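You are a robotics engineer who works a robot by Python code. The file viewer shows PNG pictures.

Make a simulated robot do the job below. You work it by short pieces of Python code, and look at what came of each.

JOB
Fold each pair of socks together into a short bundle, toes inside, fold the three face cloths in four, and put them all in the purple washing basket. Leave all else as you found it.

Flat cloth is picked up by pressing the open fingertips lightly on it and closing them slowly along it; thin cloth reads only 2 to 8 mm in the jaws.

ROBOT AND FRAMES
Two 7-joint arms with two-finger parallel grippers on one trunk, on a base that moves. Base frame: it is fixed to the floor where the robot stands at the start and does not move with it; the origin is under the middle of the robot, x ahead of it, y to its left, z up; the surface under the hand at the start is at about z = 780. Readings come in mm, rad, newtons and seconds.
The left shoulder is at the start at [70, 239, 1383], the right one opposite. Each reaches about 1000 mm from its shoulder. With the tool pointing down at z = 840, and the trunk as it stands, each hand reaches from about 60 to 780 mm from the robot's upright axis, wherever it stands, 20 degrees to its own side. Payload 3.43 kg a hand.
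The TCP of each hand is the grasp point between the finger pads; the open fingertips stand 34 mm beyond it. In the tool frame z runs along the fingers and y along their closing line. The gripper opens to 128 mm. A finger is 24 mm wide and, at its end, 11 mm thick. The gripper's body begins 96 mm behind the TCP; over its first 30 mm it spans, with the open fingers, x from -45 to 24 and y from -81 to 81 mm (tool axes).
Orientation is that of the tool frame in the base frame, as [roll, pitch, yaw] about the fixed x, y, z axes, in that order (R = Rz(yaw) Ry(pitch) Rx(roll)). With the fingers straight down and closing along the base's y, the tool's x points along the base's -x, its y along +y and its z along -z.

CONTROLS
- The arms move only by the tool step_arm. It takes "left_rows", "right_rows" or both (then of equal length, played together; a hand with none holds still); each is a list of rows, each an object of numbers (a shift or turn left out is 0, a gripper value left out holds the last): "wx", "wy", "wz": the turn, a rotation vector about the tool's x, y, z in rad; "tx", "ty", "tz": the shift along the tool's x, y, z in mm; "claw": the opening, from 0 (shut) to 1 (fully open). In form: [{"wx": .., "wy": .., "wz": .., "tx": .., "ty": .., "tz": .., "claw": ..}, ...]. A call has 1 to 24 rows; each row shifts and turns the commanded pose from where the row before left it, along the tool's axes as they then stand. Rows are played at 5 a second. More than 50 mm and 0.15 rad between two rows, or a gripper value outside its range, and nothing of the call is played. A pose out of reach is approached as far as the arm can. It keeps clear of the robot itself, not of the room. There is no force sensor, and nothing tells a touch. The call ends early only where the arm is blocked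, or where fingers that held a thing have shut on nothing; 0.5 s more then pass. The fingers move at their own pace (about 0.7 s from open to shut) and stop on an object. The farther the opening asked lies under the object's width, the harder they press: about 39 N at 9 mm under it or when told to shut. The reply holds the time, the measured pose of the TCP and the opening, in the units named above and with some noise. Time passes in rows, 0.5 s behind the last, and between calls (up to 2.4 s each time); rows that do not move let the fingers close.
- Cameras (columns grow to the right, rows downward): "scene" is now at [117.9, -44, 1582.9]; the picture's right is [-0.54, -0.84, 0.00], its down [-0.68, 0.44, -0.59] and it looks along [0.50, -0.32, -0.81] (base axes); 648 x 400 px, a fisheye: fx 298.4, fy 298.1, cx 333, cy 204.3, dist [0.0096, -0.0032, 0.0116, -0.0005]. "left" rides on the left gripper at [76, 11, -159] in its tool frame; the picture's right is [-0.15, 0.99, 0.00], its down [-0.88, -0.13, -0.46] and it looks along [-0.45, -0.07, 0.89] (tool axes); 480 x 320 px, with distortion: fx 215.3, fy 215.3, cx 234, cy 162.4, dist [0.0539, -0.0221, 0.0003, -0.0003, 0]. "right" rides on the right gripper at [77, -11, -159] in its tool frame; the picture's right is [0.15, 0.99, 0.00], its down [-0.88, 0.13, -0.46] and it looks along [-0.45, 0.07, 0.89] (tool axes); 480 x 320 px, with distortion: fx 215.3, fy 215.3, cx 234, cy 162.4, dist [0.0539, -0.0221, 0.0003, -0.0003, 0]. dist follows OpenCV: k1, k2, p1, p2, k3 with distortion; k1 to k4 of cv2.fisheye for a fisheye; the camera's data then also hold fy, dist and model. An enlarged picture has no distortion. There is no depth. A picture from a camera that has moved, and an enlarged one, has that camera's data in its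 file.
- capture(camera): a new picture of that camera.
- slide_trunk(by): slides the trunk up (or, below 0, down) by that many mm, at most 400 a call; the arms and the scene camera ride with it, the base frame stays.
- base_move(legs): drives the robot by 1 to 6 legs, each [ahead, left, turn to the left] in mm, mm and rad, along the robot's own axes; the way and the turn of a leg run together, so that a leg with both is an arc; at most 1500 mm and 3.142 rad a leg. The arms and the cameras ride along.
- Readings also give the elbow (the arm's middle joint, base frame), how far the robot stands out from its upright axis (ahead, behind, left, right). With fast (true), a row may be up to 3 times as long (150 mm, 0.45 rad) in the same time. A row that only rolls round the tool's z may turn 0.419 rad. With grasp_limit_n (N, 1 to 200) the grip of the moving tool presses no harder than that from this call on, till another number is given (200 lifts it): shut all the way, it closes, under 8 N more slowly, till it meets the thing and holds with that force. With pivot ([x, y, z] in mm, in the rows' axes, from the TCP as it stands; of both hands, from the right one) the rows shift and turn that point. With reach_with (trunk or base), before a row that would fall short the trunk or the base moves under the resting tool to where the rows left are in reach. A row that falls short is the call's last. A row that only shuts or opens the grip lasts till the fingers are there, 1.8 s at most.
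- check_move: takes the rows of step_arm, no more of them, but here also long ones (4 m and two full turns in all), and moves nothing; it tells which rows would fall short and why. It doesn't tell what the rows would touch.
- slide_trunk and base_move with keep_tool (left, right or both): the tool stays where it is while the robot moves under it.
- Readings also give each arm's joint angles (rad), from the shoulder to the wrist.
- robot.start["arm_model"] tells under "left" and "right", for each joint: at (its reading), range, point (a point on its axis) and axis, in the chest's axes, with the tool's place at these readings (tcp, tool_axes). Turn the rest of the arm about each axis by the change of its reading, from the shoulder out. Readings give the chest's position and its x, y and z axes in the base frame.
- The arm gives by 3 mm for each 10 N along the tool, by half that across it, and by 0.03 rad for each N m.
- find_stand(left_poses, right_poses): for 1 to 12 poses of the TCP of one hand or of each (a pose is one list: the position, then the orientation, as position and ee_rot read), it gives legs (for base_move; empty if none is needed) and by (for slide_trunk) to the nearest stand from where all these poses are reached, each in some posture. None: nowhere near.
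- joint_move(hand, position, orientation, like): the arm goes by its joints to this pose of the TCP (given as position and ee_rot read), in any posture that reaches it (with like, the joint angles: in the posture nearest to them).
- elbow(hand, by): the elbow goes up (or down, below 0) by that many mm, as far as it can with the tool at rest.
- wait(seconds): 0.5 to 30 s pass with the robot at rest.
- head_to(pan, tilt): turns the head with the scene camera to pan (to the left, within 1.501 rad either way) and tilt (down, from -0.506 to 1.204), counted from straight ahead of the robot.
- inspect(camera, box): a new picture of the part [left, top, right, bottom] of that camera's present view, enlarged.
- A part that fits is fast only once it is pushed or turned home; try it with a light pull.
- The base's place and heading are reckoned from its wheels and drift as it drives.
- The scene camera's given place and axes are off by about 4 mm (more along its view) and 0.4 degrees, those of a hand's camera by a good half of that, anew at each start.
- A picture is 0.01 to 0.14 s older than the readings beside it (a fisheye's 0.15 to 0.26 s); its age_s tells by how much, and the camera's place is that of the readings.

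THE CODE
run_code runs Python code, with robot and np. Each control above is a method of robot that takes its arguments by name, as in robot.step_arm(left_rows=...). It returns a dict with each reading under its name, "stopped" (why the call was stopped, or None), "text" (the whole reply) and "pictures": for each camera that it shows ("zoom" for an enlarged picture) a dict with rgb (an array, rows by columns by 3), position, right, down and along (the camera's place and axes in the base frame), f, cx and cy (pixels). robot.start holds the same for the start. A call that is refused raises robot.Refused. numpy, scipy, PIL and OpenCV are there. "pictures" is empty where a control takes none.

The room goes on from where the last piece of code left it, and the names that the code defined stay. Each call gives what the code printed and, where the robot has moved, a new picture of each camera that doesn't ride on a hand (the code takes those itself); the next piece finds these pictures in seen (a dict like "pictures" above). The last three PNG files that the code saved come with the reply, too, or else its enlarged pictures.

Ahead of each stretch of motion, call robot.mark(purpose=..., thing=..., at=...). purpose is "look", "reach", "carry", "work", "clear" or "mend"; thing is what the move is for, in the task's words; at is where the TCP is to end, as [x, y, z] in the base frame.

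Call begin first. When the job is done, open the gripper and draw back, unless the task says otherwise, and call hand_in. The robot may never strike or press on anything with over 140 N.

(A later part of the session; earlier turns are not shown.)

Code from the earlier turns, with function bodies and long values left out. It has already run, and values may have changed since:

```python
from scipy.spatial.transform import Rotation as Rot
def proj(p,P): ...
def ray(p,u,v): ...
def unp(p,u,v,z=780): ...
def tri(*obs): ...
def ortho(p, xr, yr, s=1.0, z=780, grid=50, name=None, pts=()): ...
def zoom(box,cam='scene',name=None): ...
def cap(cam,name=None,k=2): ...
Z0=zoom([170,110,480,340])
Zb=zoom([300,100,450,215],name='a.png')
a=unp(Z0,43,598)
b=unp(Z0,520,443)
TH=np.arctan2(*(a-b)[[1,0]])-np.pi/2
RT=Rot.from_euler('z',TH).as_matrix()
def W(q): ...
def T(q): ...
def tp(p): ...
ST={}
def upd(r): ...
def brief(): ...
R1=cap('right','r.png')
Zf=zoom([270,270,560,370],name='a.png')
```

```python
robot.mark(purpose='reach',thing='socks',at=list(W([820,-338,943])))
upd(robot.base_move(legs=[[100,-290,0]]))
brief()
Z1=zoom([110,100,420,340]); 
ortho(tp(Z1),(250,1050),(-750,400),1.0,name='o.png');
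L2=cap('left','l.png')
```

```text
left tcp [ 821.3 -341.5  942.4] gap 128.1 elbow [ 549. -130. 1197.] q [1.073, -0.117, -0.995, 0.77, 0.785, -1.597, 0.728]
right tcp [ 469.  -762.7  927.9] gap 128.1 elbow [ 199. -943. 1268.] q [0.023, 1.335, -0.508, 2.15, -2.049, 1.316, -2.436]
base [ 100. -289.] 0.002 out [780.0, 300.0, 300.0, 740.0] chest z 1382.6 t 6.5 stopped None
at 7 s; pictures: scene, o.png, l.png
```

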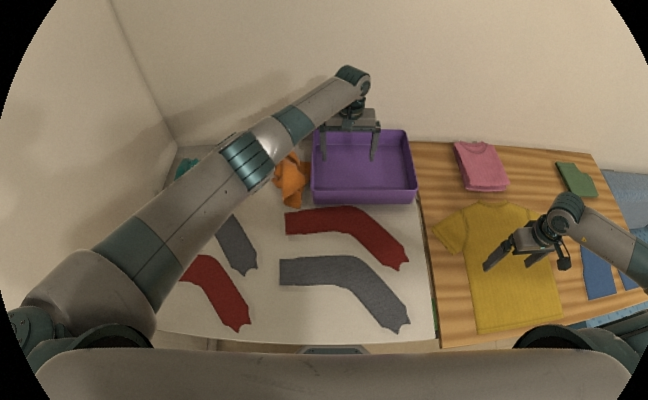

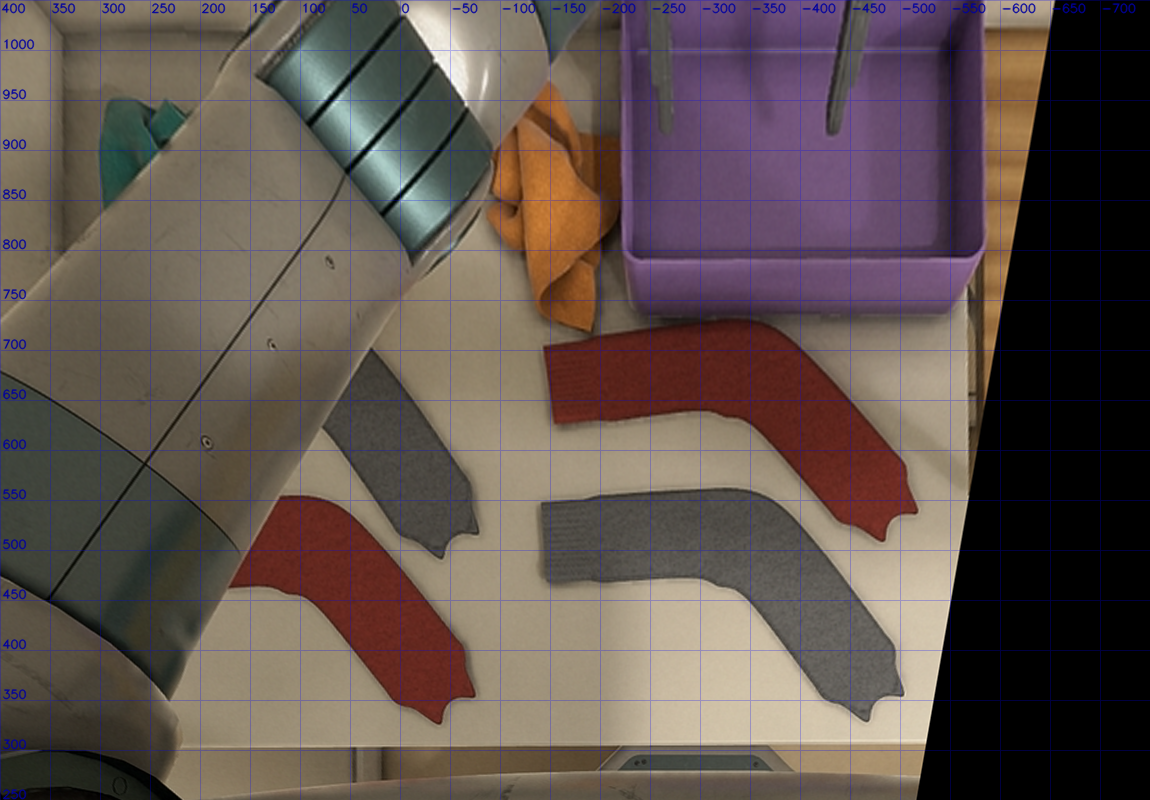

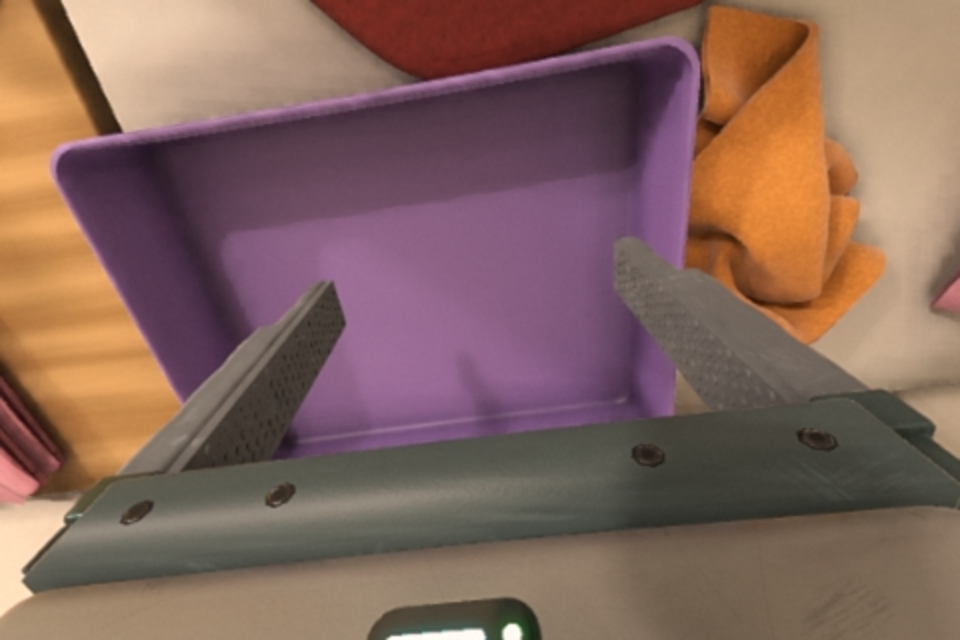

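```python
from scipy.interpolate import PchipInterpolator, CubicHermiteSpline
RN=np.diag([-1.,1,-1])
def ori(psi=0,lean=0,toward=0):
    """psi: yaw (deg); the hand's body leans by lean (deg) toward the table-frame heading 'toward' (deg)"""
    a=np.radians(toward); ax=np.array([-np.sin(a),np.cos(a),0])
    return Rot.from_rotvec(ax*np.radians(lean)).as_matrix()@Rot.from_euler('z',psi,degrees=True).as_matrix()@RN
def meas(h):
    R=RT.T@Rot.from_euler('xyz',ST[h+'_ee_rot']).as_matrix()
    return T(ST[h+'_position'])+34*R[:,2],R      # fingertip point
CMD={}; GAP={'left':128.,'right':128.}
def sync(*hs):
    for h in hs or('left','right'): CMD[h]=meas(h)
sync()
def K(p=None,R=None,g=None): return (p,R,g)
def _curve(h,keys,ts):
    P=[CMD[h][0]];Rs=[CMD[h][1]];G=[GAP[h]]
    for p,R,g in keys:
        P.append(P[-1] if p is None else np.array(p,float)); Rs.append(Rs[-1] if R is None else R); G.append(G[-1] if g is None else g)
    P=np.array(P)
    def sp(Y):
        d=PchipInterpolator(ts,Y)(ts,1) if len(ts)>2 else np.zeros_like(Y)
        d[0]=0.5*(Y[1]-Y[0])/(ts[1]-ts[0]); d[-1]=0.3*(Y[-1]-Y[-2])/(ts[-1]-ts[-2])
        return CubicHermiteSpline(ts,Y,d)
    fp=sp(P); fg=PchipInterpolator(ts,np.array(G,float))
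    rv=[Rot.from_matrix(Rs[i].T@Rs[i+1]).as_rotvec() for i in range(len(Rs)-1)]
    A=np.concatenate([[0],np.cumsum([np.linalg.norm(v)+1e-9 for v in rv])]); fa=sp(A)
    def f(t):
        i=min(np.searchsorted(ts,t-1e-9)-1,len(rv)-1); i=max(i,0)
        s=np.clip((fa(t)-A[i])/(A[i+1]-A[i]),0,1)
        return fp(t),Rs[i]@Rot.from_rotvec(rv[i]*s).as_matrix(),float(fg(t))
    return f,P,Rs
def plan(L=None,R=None,n=None,v=38,w=0.115):
    hs={h:k for h,k in(('left',L),('right',R)) if k}
    m=len(next(iter(hs.values())))
    need=np.ones(m)
    for h,k in hs.items():
        _,P,Rs=_curve(h,k,np.arange(m+1.))
        for i in range(m):
            d=np.linalg.norm((P[i+1]-34*Rs[i+1][:,2])-(P[i]-34*Rs[i][:,2])); a=Rot.from_matrix(Rs[i].T@Rs[i+1]).magnitude()
            need[i]=max(need[i],d/v,a/w)
    nn=np.ceil(need-1e-6)
    if n is not None: nn=np.maximum(nn,np.array(n,float))
    for it in range(40):
        ts=np.concatenate([[0],np.cumsum(nn)]); out={}; poses={}; bad=set()
        for h,k in hs.items():
            f,_,_=_curve(h,k,ts); p0,R0_=CMD[h]; g0=GAP[h]; rows=[]; ps=[]
            for t in range(1,int(ts[-1])+1):
                p,Rm,g=f(t)
                d=R0_.T@((p-34*Rm[:,2])-(p0-34*R0_[:,2])); wv=Rot.from_matrix(R0_.T@Rm).as_rotvec()
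                if np.linalg.norm(d)>49.5 or np.linalg.norm(wv)>0.148: bad.add(int(np.searchsorted(ts,t-1e-9)-1))
                row=dict(tx=float(d[0]),ty=float(d[1]),tz=float(d[2]),wx=float(wv[0]),wy=float(wv[1]),wz=float(wv[2]))
                if abs(g-g0)>1e-6: row['claw']=float(np.clip(g/128,0,1))
                rows.append(row); ps.append((p,Rm,g)); p0,R0_,g0=p,Rm,g
            out[h]=rows; poses[h]=ps
        if not bad: break
        for i in bad: nn[i]+=1
    return out,poses
def chk(L=None,R=None,**kw):
    out,poses=plan(L,R,**kw); N=len(next(iter(out.values())))
    if N>24:
        o2={}
        for h in out:
            idx=np.unique(np.round(np.linspace(0,N-1,24)).astype(int)); p0,R0_=CMD[h]; rows=[]
            for i in idx:
                p,Rm,g=poses[h][i]; d=R0_.T@((p-34*Rm[:,2])-(p0-34*R0_[:,2])); wv=Rot.from_matrix(R0_.T@Rm).as_rotvec()
                rows.append(dict(tx=float(d[0]),ty=float(d[1]),tz=float(d[2]),wx=float(wv[0]),wy=float(wv[1]),wz=float(wv[2]))); p0,R0_=p,Rm
            o2[h]=rows
        out=o2
    t=robot.check_move(**{h+'_rows':r for h,r in out.items()})['text']
    print('rows',N,t); return 'every row is in reach' in t
def go(L=None,R=None,n=None,v=38,w=0.115,quiet=False,**kw):
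    out,poses=plan(L,R,n,v,w); N=len(next(iter(out.values())))
    nc=int(np.ceil(N/24)); cuts=np.round(np.linspace(0,N,nc+1)).astype(int)
    for a,b in zip(cuts[:-1],cuts[1:]):
        r=upd(robot.step_arm(**{h+'_rows':rows[a:b] for h,rows in out.items()},**kw))
        for h in out:
            p,Rm,g=poses[h][b-1]; CMD[h]=(p,Rm); GAP[h]=g
        if r['stopped']:
            print('STOPPED',r['stopped']); print(r['text']); sync(*out.keys()); state(); raise RuntimeError('stopped')
    if not quiet: state(*out.keys())
    return r
def state(*hs):
    for h in hs or('left','right'):
        p,Rm=meas(h)
        print(h,'tip',p.round(1),'err',(p-CMD[h][0]).round(1),round(Rot.from_matrix(Rm.T@CMD[h][1]).magnitude(),3),'gap',ST[h+'_finger_gap'],'elb',T(ST[h+'_elbow']).round(),'q',np.round(ST[h+'_joint angles'],2))
    print(' t',ST['time_s'],'out',ST['stands out'],'chest',ST['chest position'][2])
def mark(purpose,thing,tip):
    robot.mark(purpose=purpose,thing=thing,at=[float(x) for x in W(np.array(tip,float)+[0,0,34]).round()])
# arm model
AM=robot.start['arm_model']
def fk(h,q):
    m=AM[h]; Rm=np.eye(3); t=np.zeros(3); pts=[]; axs=[]
    for i in range(7):
        c=np.array(m['point'][i]); a=np.array(m['axis'][i]); a=a/np.linalg.norm(a)
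        pts.append(Rm@c+t); axs.append(Rm@a)
        Ri=Rot.from_rotvec(a*(q[i]-m['at'][i])).as_matrix()
        t=Rm@(c-Ri@c)+t; Rm=Rm@Ri
    C=RT.T@np.array(ST['chest axes']).T; c0=T(ST['chest position'])
    Rt=C@Rm@np.array(m['tool_axes']).T
    return C@(Rm@np.array(m['tcp'])+t)+c0+34*Rt[:,2],Rt,np.array(pts)@C.T+c0,np.array(axs)@C.T
for h in('left','right'): print(fk(h,ST[h+'_joint angles'])[0],meas(h)[0])
chk(L=[K([700,0,900],ori(0),50),K([683,240,850])],R=[K([500,-350,900],ori(-25),50),K([532,-42,850],ori(-54))])
```

```text
[ 817.49428791 -339.15752467  911.09496027] [ 821.14260611 -341.31017386  908.40116386]
[ 466.19752077 -760.51693298  896.99849933] [ 468.85801836 -762.46778257  893.90080372]
rows 20 every row is in reach
at 7 s; pictures: scene
```

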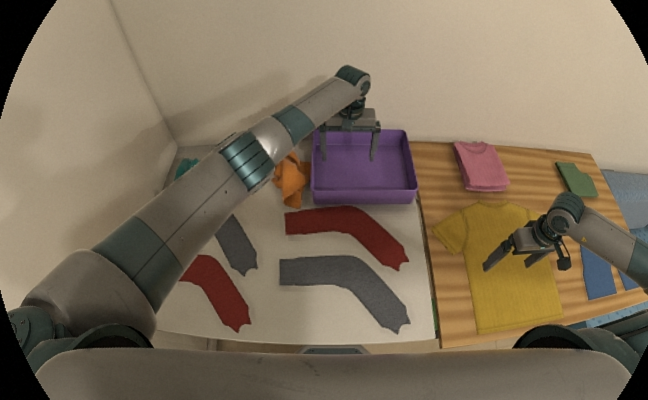

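```python
mark('reach','grey sock',[683,240,780])
go(L=[K([730,-100,905],ori(0),70),K([688,150,870],None,50)],R=[K([490,-400,895],ori(-25),70),K([526,-80,865],ori(-52),50)])
L3=cap('left','l.png'); R3=cap('right','r.png')
```

```text
left tip [685.  152.8 870.6] err [-3.   2.8  0.6] 0.004 gap 51.0 elb [ 363.  264. 1165.] q [ 0.64  0.88 -0.76  1.54  1.03 -1.55  0.43]
right tip [524.3 -78.4 865.2] err [-1.7  1.6  0.2] 0.007 gap 51.0 elb [ 487. -416. 1119.] q [ 0.87 -0.2  -1.47  1.44 -2.3   1.69 -0.68]
 t 11.7 out [640.0, 300.0, 640.0, 310.0] chest 1382.8
at 12 s; pictures: scene, l.png, r.png
```

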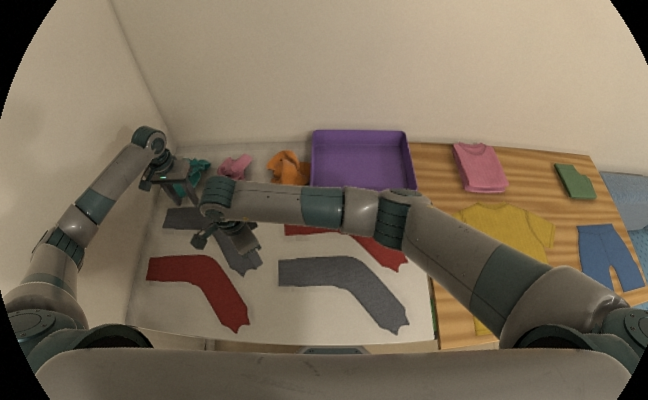

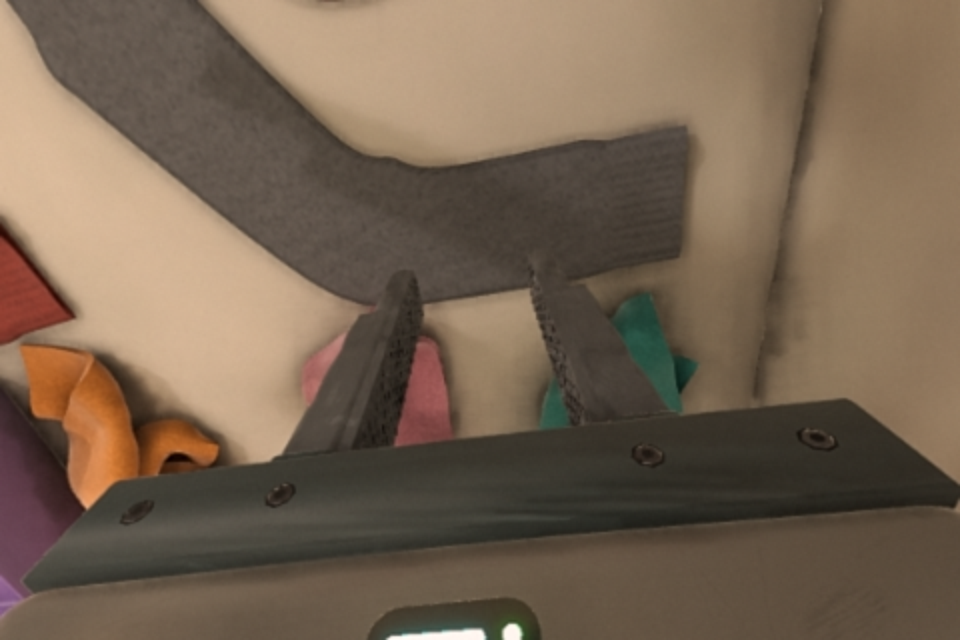

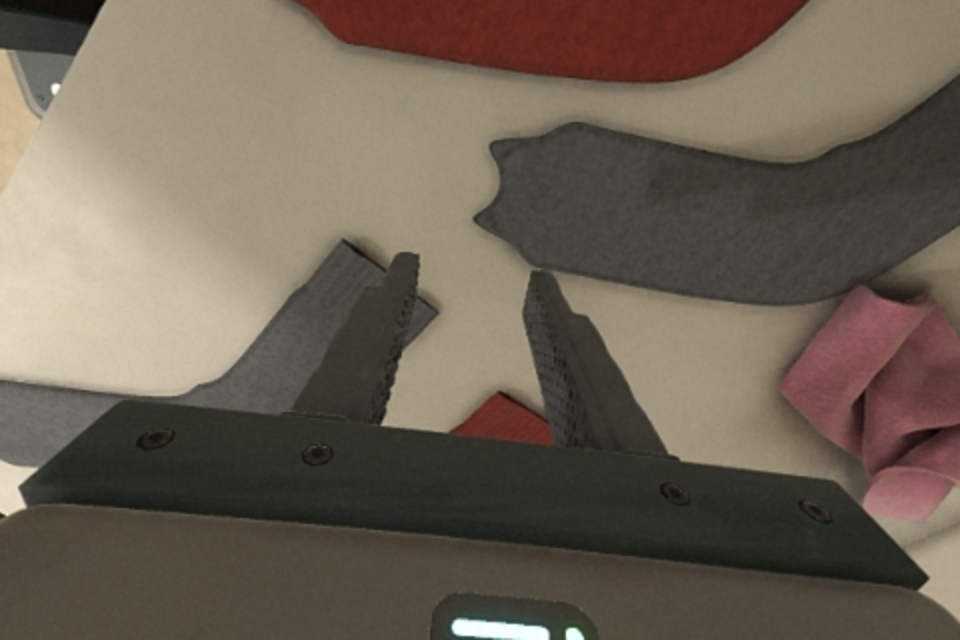

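```python
ortho(tp(L3),(550,900),(-100,400),2,name='a.png'); ortho(tp(R3),(400,750),(-300,200),2,name='b.png')
upd(robot.elbow(hand='left',by=-90)); state(); sync()
```

```text
left tip [685.3 151.9 870.4] err [-2.7  1.9  0.4] 0.007 gap 51.0 elb [ 351.  192. 1079.] q [ 0.45  0.62 -0.25  1.53  0.7  -1.83  0.18]
right tip [524.5 -78.3 865.4] err [-1.5  1.7  0.4] 0.005 gap 51.0 elb [ 488. -415. 1119.] q [ 0.87 -0.2  -1.47  1.44 -2.3   1.69 -0.68]
 t 13.1 out [630.0, 300.0, 560.0, 310.0] chest 1382.5
at 13 s; pictures: scene, a.png, b.png
```

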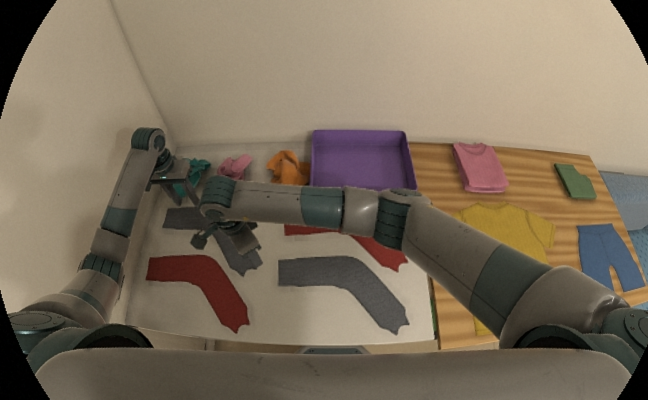

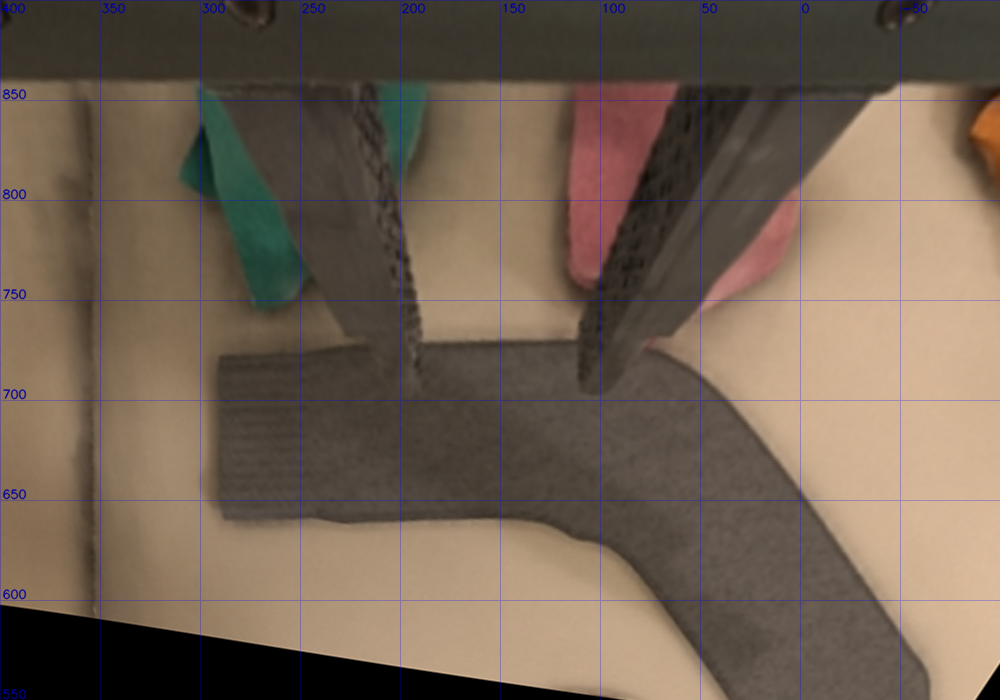

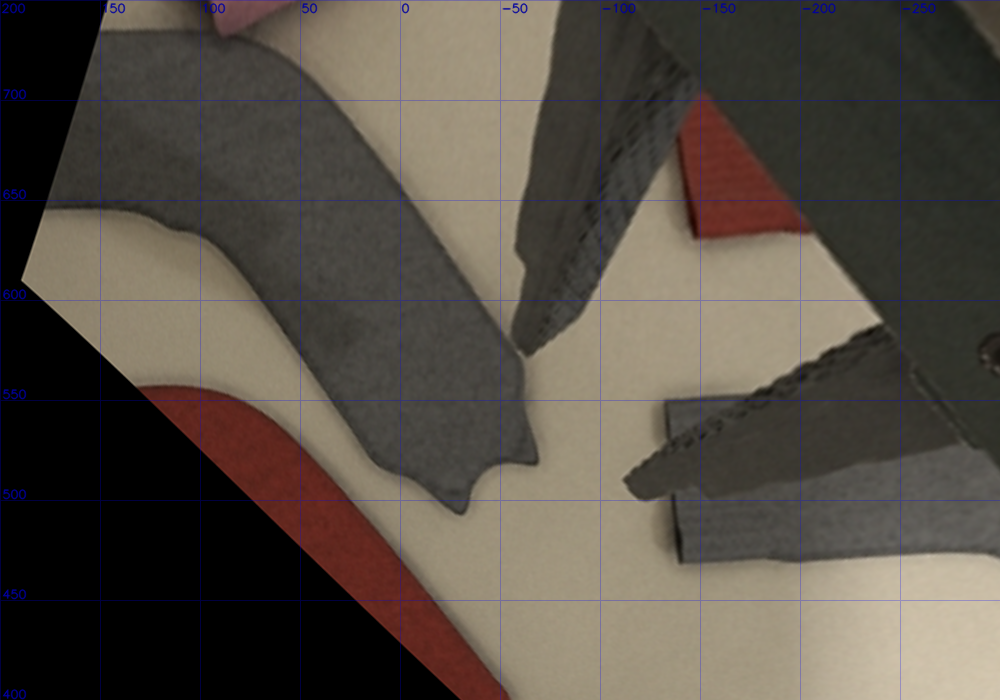

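```python
Z2=zoom([130,130,440,350]); 
ortho(tp(Z2),(250,1050),(-750,400),1.0,name='o.png',pts=[(493,-30),(518,-68),(550,-133),(468,-139),(631,-147),(722,290),(641,288)]);
print(Z2['position'],Z1['position'],Z2['along'],Z1['along'])
```

```text
[ 138.4 -338.5 1578.3] [ 137.1 -351.1 1578.1] [ 0.5172 -0.149  -0.8428] [ 0.5179 -0.1425 -0.8435]
at 13 s; pictures: o.png
```

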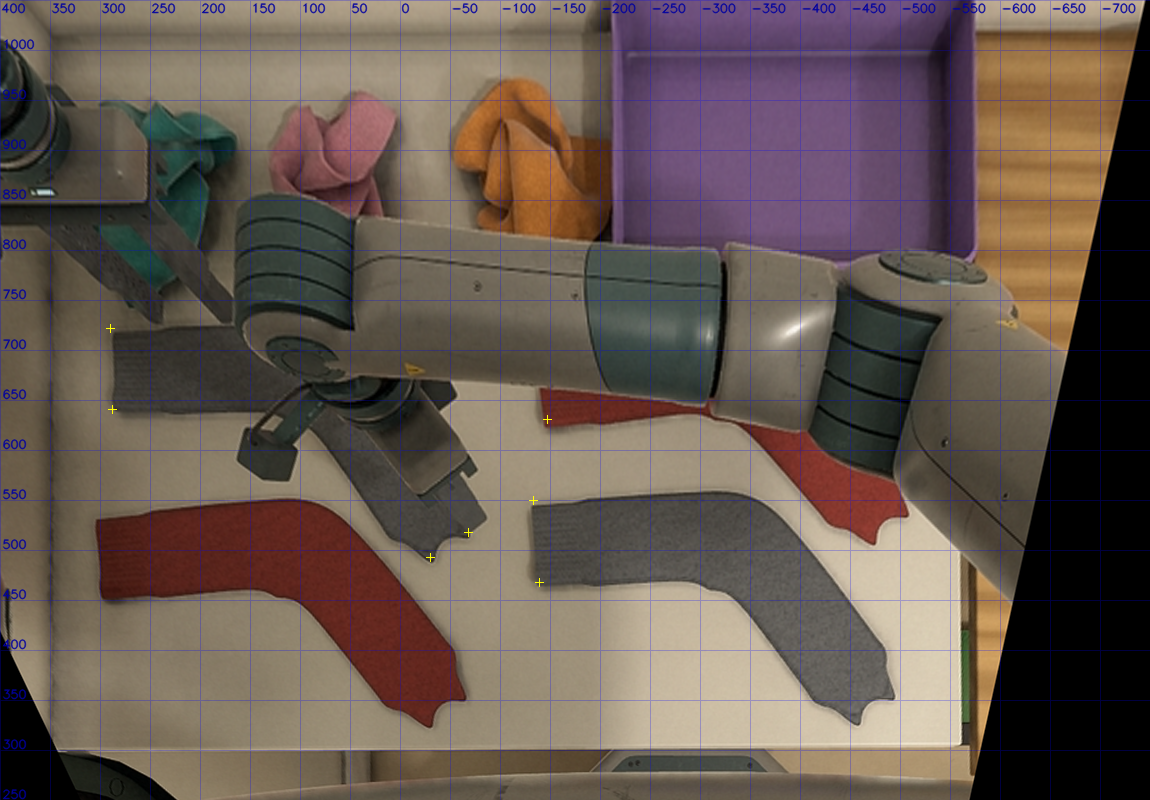

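```python
go(L=[K([682,240,815],ori(0)),K([681,251,781])],R=[K([545,-27,812],ori(-53)),K([547,-23,781])],n=[3,3])
L3=cap('left','l.png'); R3=cap('right','r.png')
```

```text
left tip [680.4 245.9 800.7] err [-0.6 -5.1 19.7] 0.007 gap 51.0 elb [ 342.  210. 1089.] q [ 0.43  0.68 -0.23  1.24  0.7  -1.6  -0.03]
right tip [545.8 -26.  805.2] err [-1.2 -3.  24.2] 0.006 gap 51.0 elb [ 489. -352. 1158.] q [ 0.97 -0.35 -1.7   1.05 -2.11  1.38 -0.73]
 t 15.0 out [630.0, 300.0, 600.0, 310.0] chest 1382.5
at 15 s; pictures: scene, l.png, r.png
```

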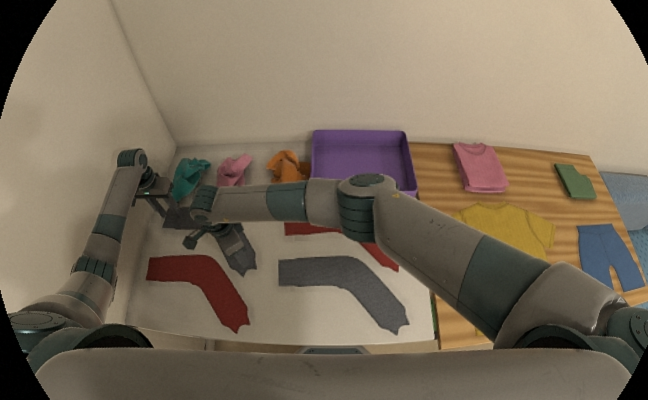

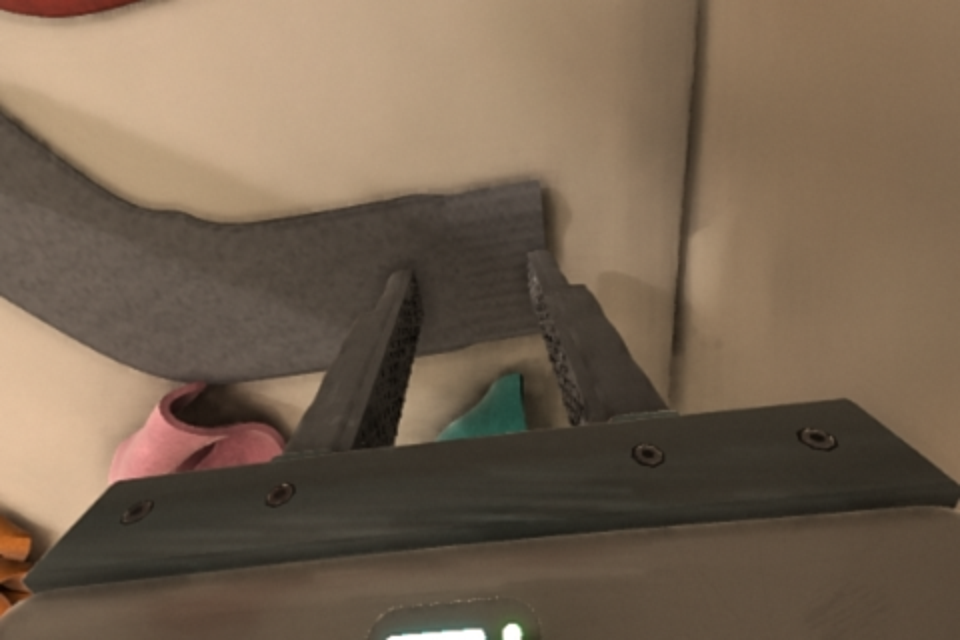

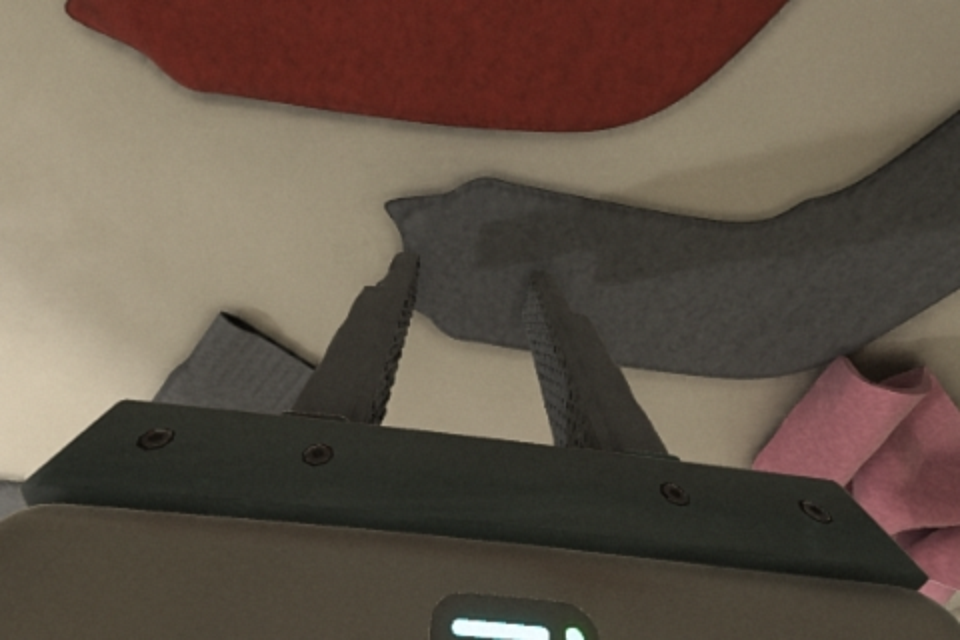

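```python
r=upd(robot.wait(seconds=0.5)); state(); print(r['text'])
```

```text
left tip [680.5 246.1 800.8] err [-0.5 -4.9 19.8] 0.008 gap 51.0 elb [ 342.  210. 1089.] q [ 0.43  0.68 -0.23  1.24  0.7  -1.6  -0.03]
right tip [545.7 -25.9 805.1] err [-1.3 -2.9 24.1] 0.006 gap 51.0 elb [ 489. -352. 1158.] q [ 0.97 -0.35 -1.7   1.05 -2.11  1.38 -0.73]
 t 15.5 out [630.0, 300.0, 600.0, 310.0] chest 1382.5
time_s: 15.5
left_position: [722.0, 50.6, 834.8]
left_ee_rot: [3.138, -0.004, 2.871]
left_finger_gap: 51.0
left_joint angles: [0.433, 0.675, -0.232, 1.239, 0.702, -1.602, -0.026]
left_elbow: [386.0, 109.0, 1089.0]
right_position: [518.0, -174.0, 839.1]
right_ee_rot: [-3.136, 0.0, 1.941]
right_finger_gap: 51.0
right_joint angles: [0.967, -0.354, -1.698, 1.049, -2.112, 1.382, -0.728]
right_elbow: [374.0, -472.0, 1158.0]
trunk travel left (down, up): [-863.0, 77.0]
robot x, y, heading: [17.6, -305.3, -0.275]
stands out: [630.0, 300.0, 600.0, 310.0]
chest position: [22.0, -304.8, 1382.5]
chest axes: [[0.9615, -0.2746, -0.0037], [0.2746, 0.9615, -0.0027], [0.0043, 0.0016, 1.0]]
head pan, tilt: [0.002, 0.998]
at 16 s; pictures: scene
```

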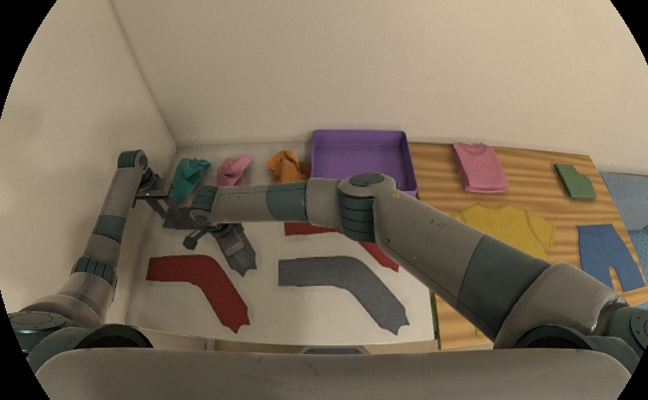

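```python
save=dict(CMD)
CMD['left']=(np.array([685.3,151.9,870.4]),ori(0)); CMD['right']=(np.array([524.5,-78.3,865.4]),ori(-52))
out,poses=plan(L=[K([682,240,815],ori(0)),K([681,251,781])],R=[K([545,-27,812],ori(-53)),K([547,-23,781])],n=[3,3])
for h in out:
    for r_,p_ in zip(out[h],poses[h]): print(h,{k:round(v,2) for k,v in r_.items()},p_[0].round(1))
sync()
chk(L=[K([681,251,781])],R=[K([547,-23,781])],n=[3])
ortho(tp(L3),(550,900),(-100,400),2,name='a.png'); ortho(tp(R3),(400,750),(-300,200),2,name='b.png');
```

```text
left {'tx': 0.99, 'ty': 27.92, 'tz': 15.35, 'wx': 0.0, 'wy': 0.0, 'wz': 0.0} [684.3 179.8 855.1]
left {'tx': 1.35, 'ty': 37.71, 'tz': 21.5, 'wx': 0.0, 'wy': 0.0, 'wz': 0.0} [683.  217.5 833.6]
left {'tx': 0.96, 'ty': 22.48, 'tz': 18.55, 'wx': 0.0, 'wy': 0.0, 'wz': 0.0} [682. 240. 815.]
left {'tx': 0.46, 'ty': 5.5, 'tz': 14.3, 'wx': 0.0, 'wy': 0.0, 'wz': 0.0} [681.5 245.5 800.7]
left {'tx': 0.35, 'ty': 3.6, 'tz': 12.49, 'wx': 0.0, 'wy': 0.0, 'wz': 0.0} [681.2 249.1 788.2]
left {'tx': 0.19, 'ty': 1.89, 'tz': 7.2, 'wx': 0.0, 'wy': 0.0, 'wz': 0.0} [681. 251. 781.]
right {'tx': 9.0, 'ty': 15.36, 'tz': 14.89, 'wx': 0.0, 'wy': 0.0, 'wz': 0.01} [531.1 -61.7 850.5]
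right {'tx': 12.21, 'ty': 20.59, 'tz': 20.83, 'wx': 0.0, 'wy': 0.0, 'wz': 0.01} [539.9 -39.5 829.7]
right {'tx': 6.87, 'ty': 11.62, 'tz': 17.68, 'wx': 0.0, 'wy': 0.0, 'wz': 0.0} [545. -27. 812.]
right {'tx': 1.03, 'ty': 2.04, 'tz': 13.16, 'wx': 0.0, 'wy': 0.0, 'wz': 0.0} [546.  -25.  798.8]
right {'tx': 0.64, 'ty': 1.29, 'tz': 11.33, 'wx': 0.0, 'wy': 0.0, 'wz': 0.0} [546.7 -23.7 787.5]
right {'tx': 0.33, 'ty': 0.67, 'tz': 6.51, 'wx': 0.0, 'wy': 0.0, 'wz': 0.0} [547. -23. 781.]
rows 3 right hand would fall short: row 1, 2, 3 (row 1: the arm would meet the robot's body; short by 7.0 mm and 0.0 rad; the last pose is in reach with the trunk moved by -50.0 mm; with reach_with the robot looks for a place from which the rows are in reach)
at 16 s; pictures: scene, a.png, b.png
```

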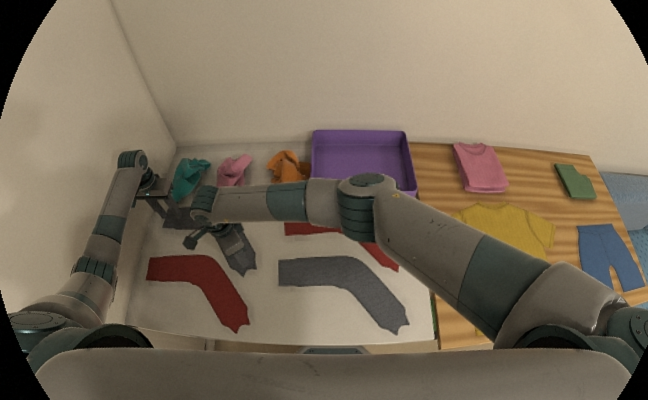

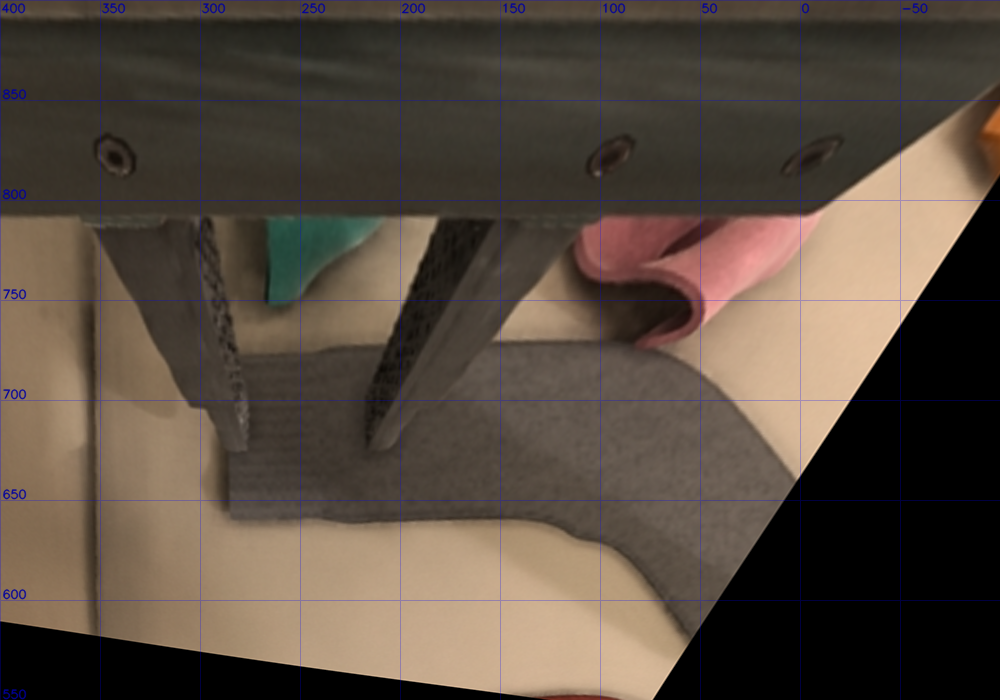

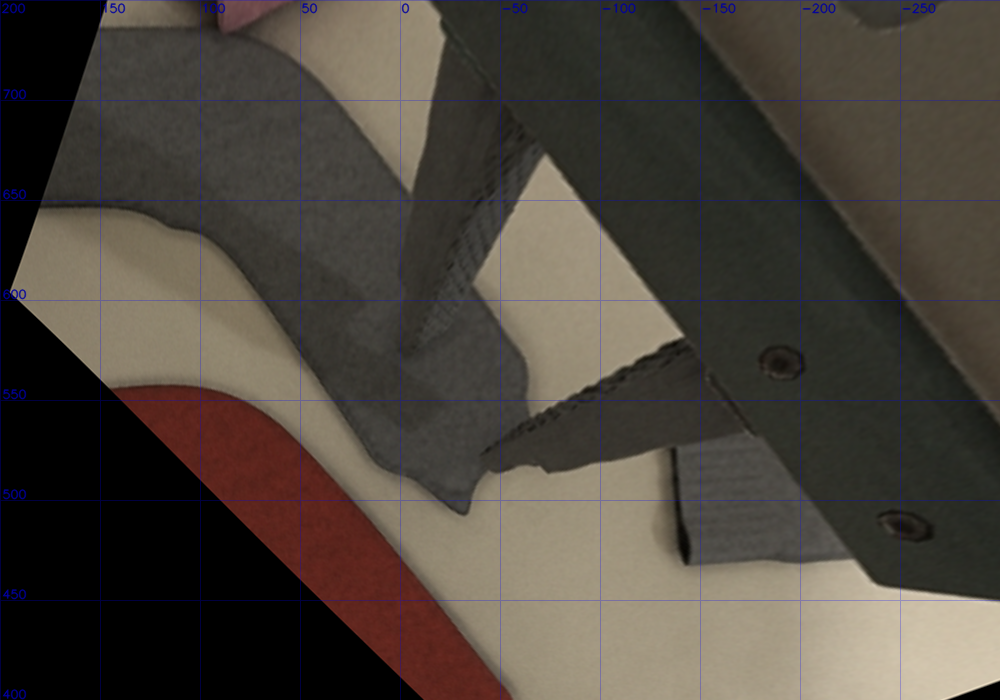

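```python
LOG=[]
def go(L=None,R=None,n=None,v=38,w=0.115,quiet=False,check=True,**kw):
    out,poses=plan(L,R,n,v,w); N=len(next(iter(out.values())))
    if check and 'reach_with' not in kw:
        import io,contextlib
        b=io.StringIO()
        with contextlib.redirect_stdout(b): ok=chk(L,R,n=n,v=v,w=w)
        if not ok: print(b.getvalue()); raise RuntimeError('not in reach; nothing moved')
    nc=int(np.ceil(N/24)); cuts=np.round(np.linspace(0,N,nc+1)).astype(int)
    for a,b in zip(cuts[:-1],cuts[1:]):
        r=upd(robot.step_arm(**{h+'_rows':rows[a:b] for h,rows in out.items()},**kw)); LOG.append(r['text'])
        extra=[l for l in r['text'].split('\n') if l.split(':')[0] not in r]
        if extra: print('NOTE',extra)
        for h in out:
            p,Rm,g=poses[h][b-1]; CMD[h]=(p,Rm); GAP[h]=g
        far=max(np.linalg.norm(meas(h)[0]-CMD[h][0]) for h in out)
        if r['stopped'] or far>14 or any('short' in l for l in extra):
            print('STOPPED',r['stopped']); state(); sync(*out.keys()); raise RuntimeError('stopped')
    if not quiet: state(*out.keys())
    return r
def trunk(by,keep=None):
    r=upd(robot.slide_trunk(by=by,**({'keep_tool':keep} if keep else {}))); LOG.append(r['text'])
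    extra=[l for l in r['text'].split('\n') if l.split(':')[0] not in r]
    if extra: print('NOTE',extra)
    state(); sync()
mark('reach','grey sock',[681,250,781])
trunk(-70,'both')
chk(L=[K([681,250,781])],R=[K([547,-23,781])],n=[3])
```

```text
left tip [680.6 246.1 801.6] err [0.1 0.  0.8] 0.0 gap 51.0 elb [ 342.  227. 1035.] q [ 0.46  0.72 -0.19  1.39  0.74 -1.76  0.02]
right tip [545.5 -25.6 805.9] err [-0.2  0.4  0.8] 0.003 gap 51.0 elb [ 514. -362. 1118.] q [ 1.06 -0.33 -1.64  1.21 -2.06  1.5  -0.65]
 t 17.2 out [630.0, 300.0, 610.0, 310.0] chest 1312.6
rows 3 every row is in reach
at 17 s; pictures: scene
```

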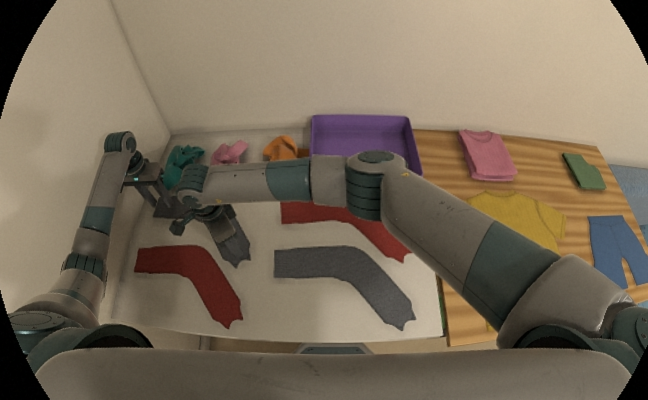

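```python
go(L=[K([682,249,781],ori(0))],R=[K([547,-24,781],ori(-53))],n=[3])
go(L=[K([682,249,778.5])],R=[K([547,-24,778.5])],n=[1])
L3=cap('left','l.png'); R3=cap('right','r.png')
```

```text
left tip [682.3 248.6 782.2] err [ 0.3 -0.4  1.2] 0.007 gap 50.0 elb [ 341.  223. 1031.] q [ 0.45  0.71 -0.2   1.34  0.73 -1.71 -0.  ]
right tip [547.  -23.7 782.2] err [-0.   0.3  1.2] 0.008 gap 48.1 elb [ 506. -360. 1109.] q [ 1.03 -0.34 -1.66  1.16 -2.08  1.45 -0.67]
 t 18.5 out [630.0, 300.0, 610.0, 310.0] chest 1312.8
left tip [682.3 248.6 781.8] err [ 0.3 -0.4  3.3] 0.007 gap 50.0 elb [ 342.  223. 1031.] q [ 0.45  0.71 -0.2   1.34  0.73 -1.7  -0.01]
right tip [546.8 -23.6 782. ] err [-0.2  0.4  3.5] 0.008 gap 48.1 elb [ 505. -358. 1108.] q [ 1.03 -0.34 -1.66  1.15 -2.08  1.45 -0.67]
 t 19.4 out [630.0, 300.0, 610.0, 310.0] chest 1312.8
at 19 s; pictures: scene, l.png, r.png
```

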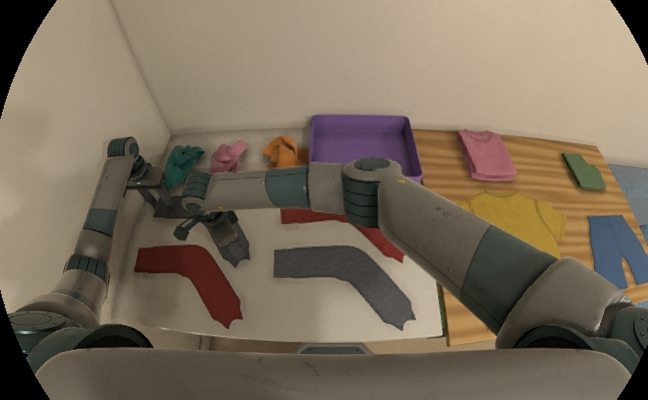

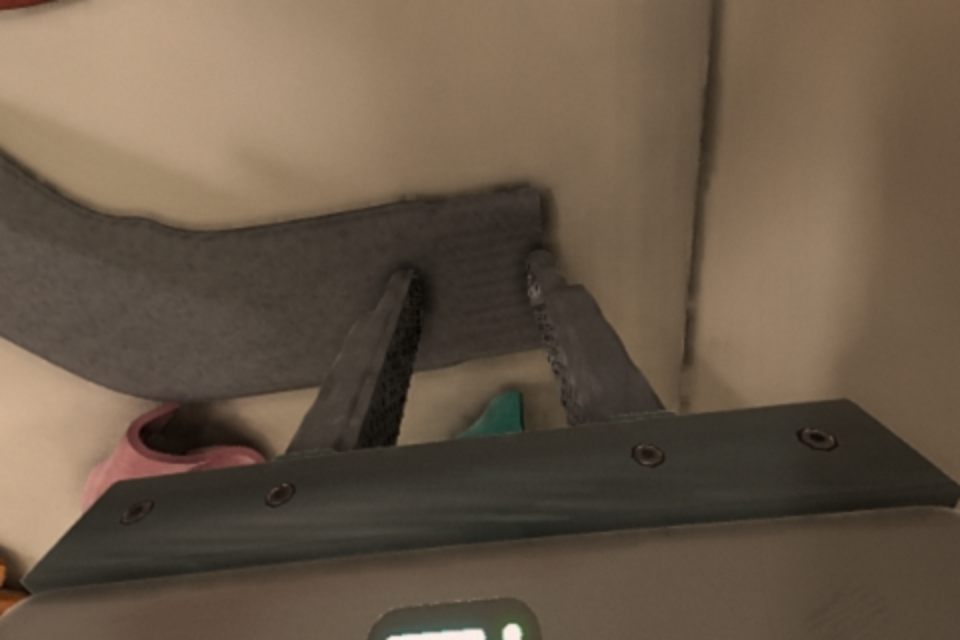

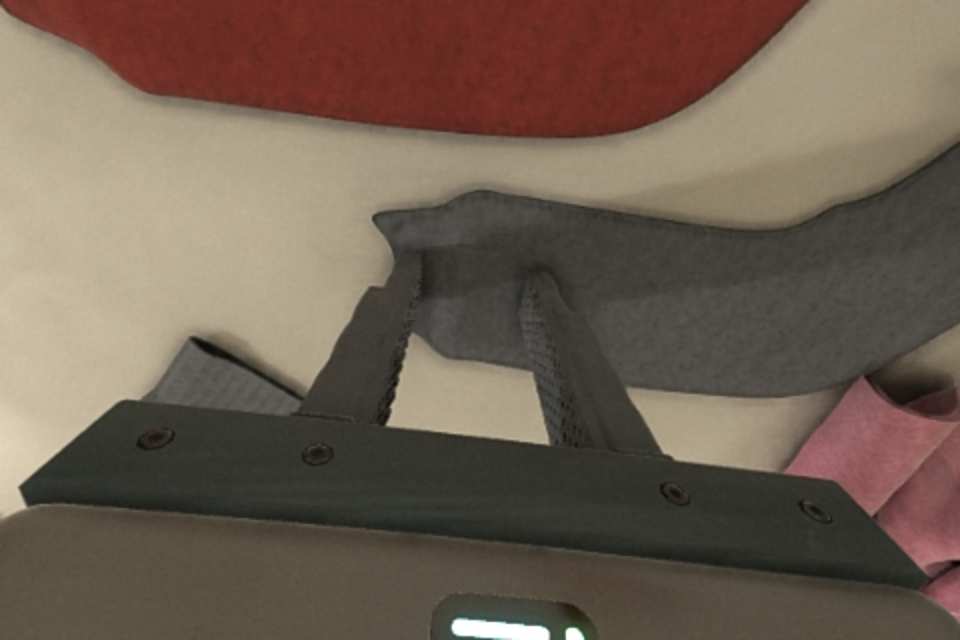

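```python
mark('work','grey sock',[682,229,780])
dF=np.array([0.796,0.605,0])
go(L=[K([682,229,780],None,0),K()],R=[K(np.array([547,-24,780])+20*dF,None,0),K()],n=[8,2])
L3=cap('left','l.png'); R3=cap('right','r.png')
```

```text
left tip [682.6 229.9 782.1] err [0.6 0.9 2.1] 0.01 gap 4.8 elb [ 341.  217. 1025.] q [ 0.44  0.7  -0.2   1.38  0.72 -1.72  0.03]
right tip [562.5 -12.1 782.2] err [-0.4 -0.2  2.2] 0.004 gap 4.0 elb [ 503. -340. 1120.] q [ 1.05 -0.38 -1.68  1.04 -2.04  1.42 -0.73]
 t 26.6 out [630.0, 300.0, 600.0, 320.0] chest 1312.1
at 27 s; pictures: scene, l.png, r.png
```

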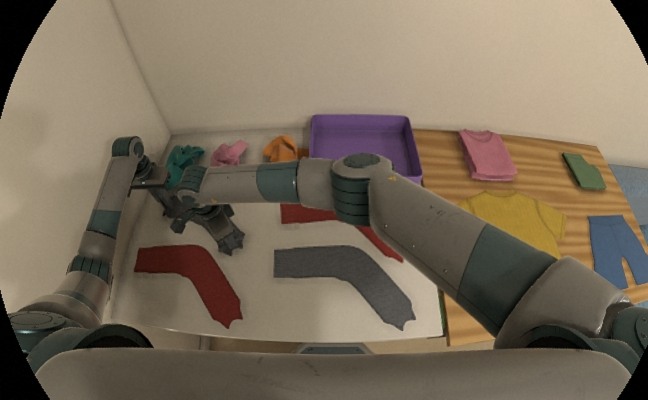

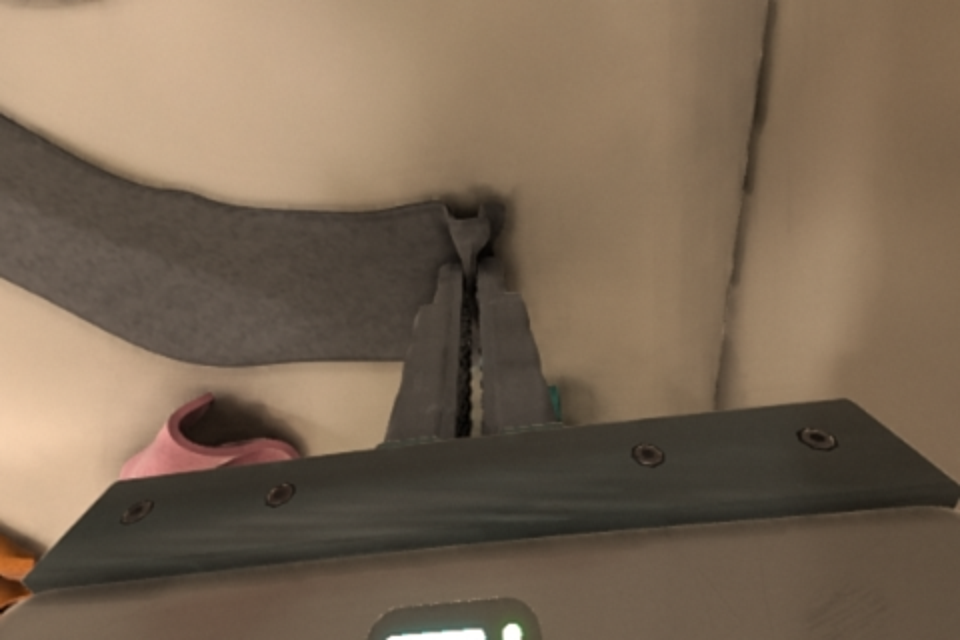

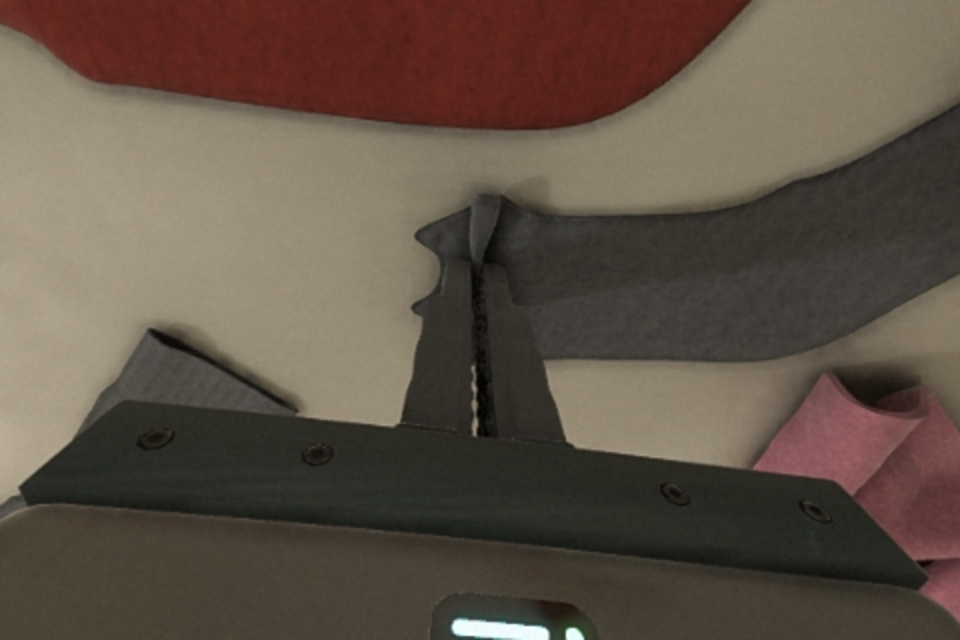

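```python
ortho(tp(L3),(550,900),(-100,400),2,name='a.png')
pl=np.array([682,229,0.]); pr=np.array([563,-12,0.])
tl=np.array([510,-196,0.]); tr=np.array([397,-437,0.]); nrm=np.array([0.9,-0.43,0]); Z=np.array([0,0,1.])
mark('carry','grey sock',tl+785*Z)
go(L=[K(pl+[-15,-20,860]),K(pl+[-50,-200,915]),K(tl+55*nrm+885*Z)],R=[K(pr+[-12,-15,860]),K(pr+[-45,-195,915]),K(tr+55*nrm+885*Z+[2,4,0])],n=[4,6,8])
L3=cap('left','l.png'); R3=cap('right','r.png')
```

```text
left tip [ 558.2 -219.9  884.4] err [-1.3 -0.3 -0.6] 0.003 gap 4.8 elb [ 509.  111. 1105.] q [ 1.    0.47 -1.35  2.09  1.1  -1.77  1.52]
right tip [ 447.4 -457.3  883.6] err [-1.1 -0.7 -1.4] 0.003 gap 4.0 elb [ 474. -793. 1161.] q [ 1.12  0.73 -1.65  2.47 -2.09  1.61 -0.47]
 t 31.4 out [520.0, 300.0, 470.0, 570.0] chest 1312.5
at 31 s; pictures: scene, a.png, l.png, r.png
```

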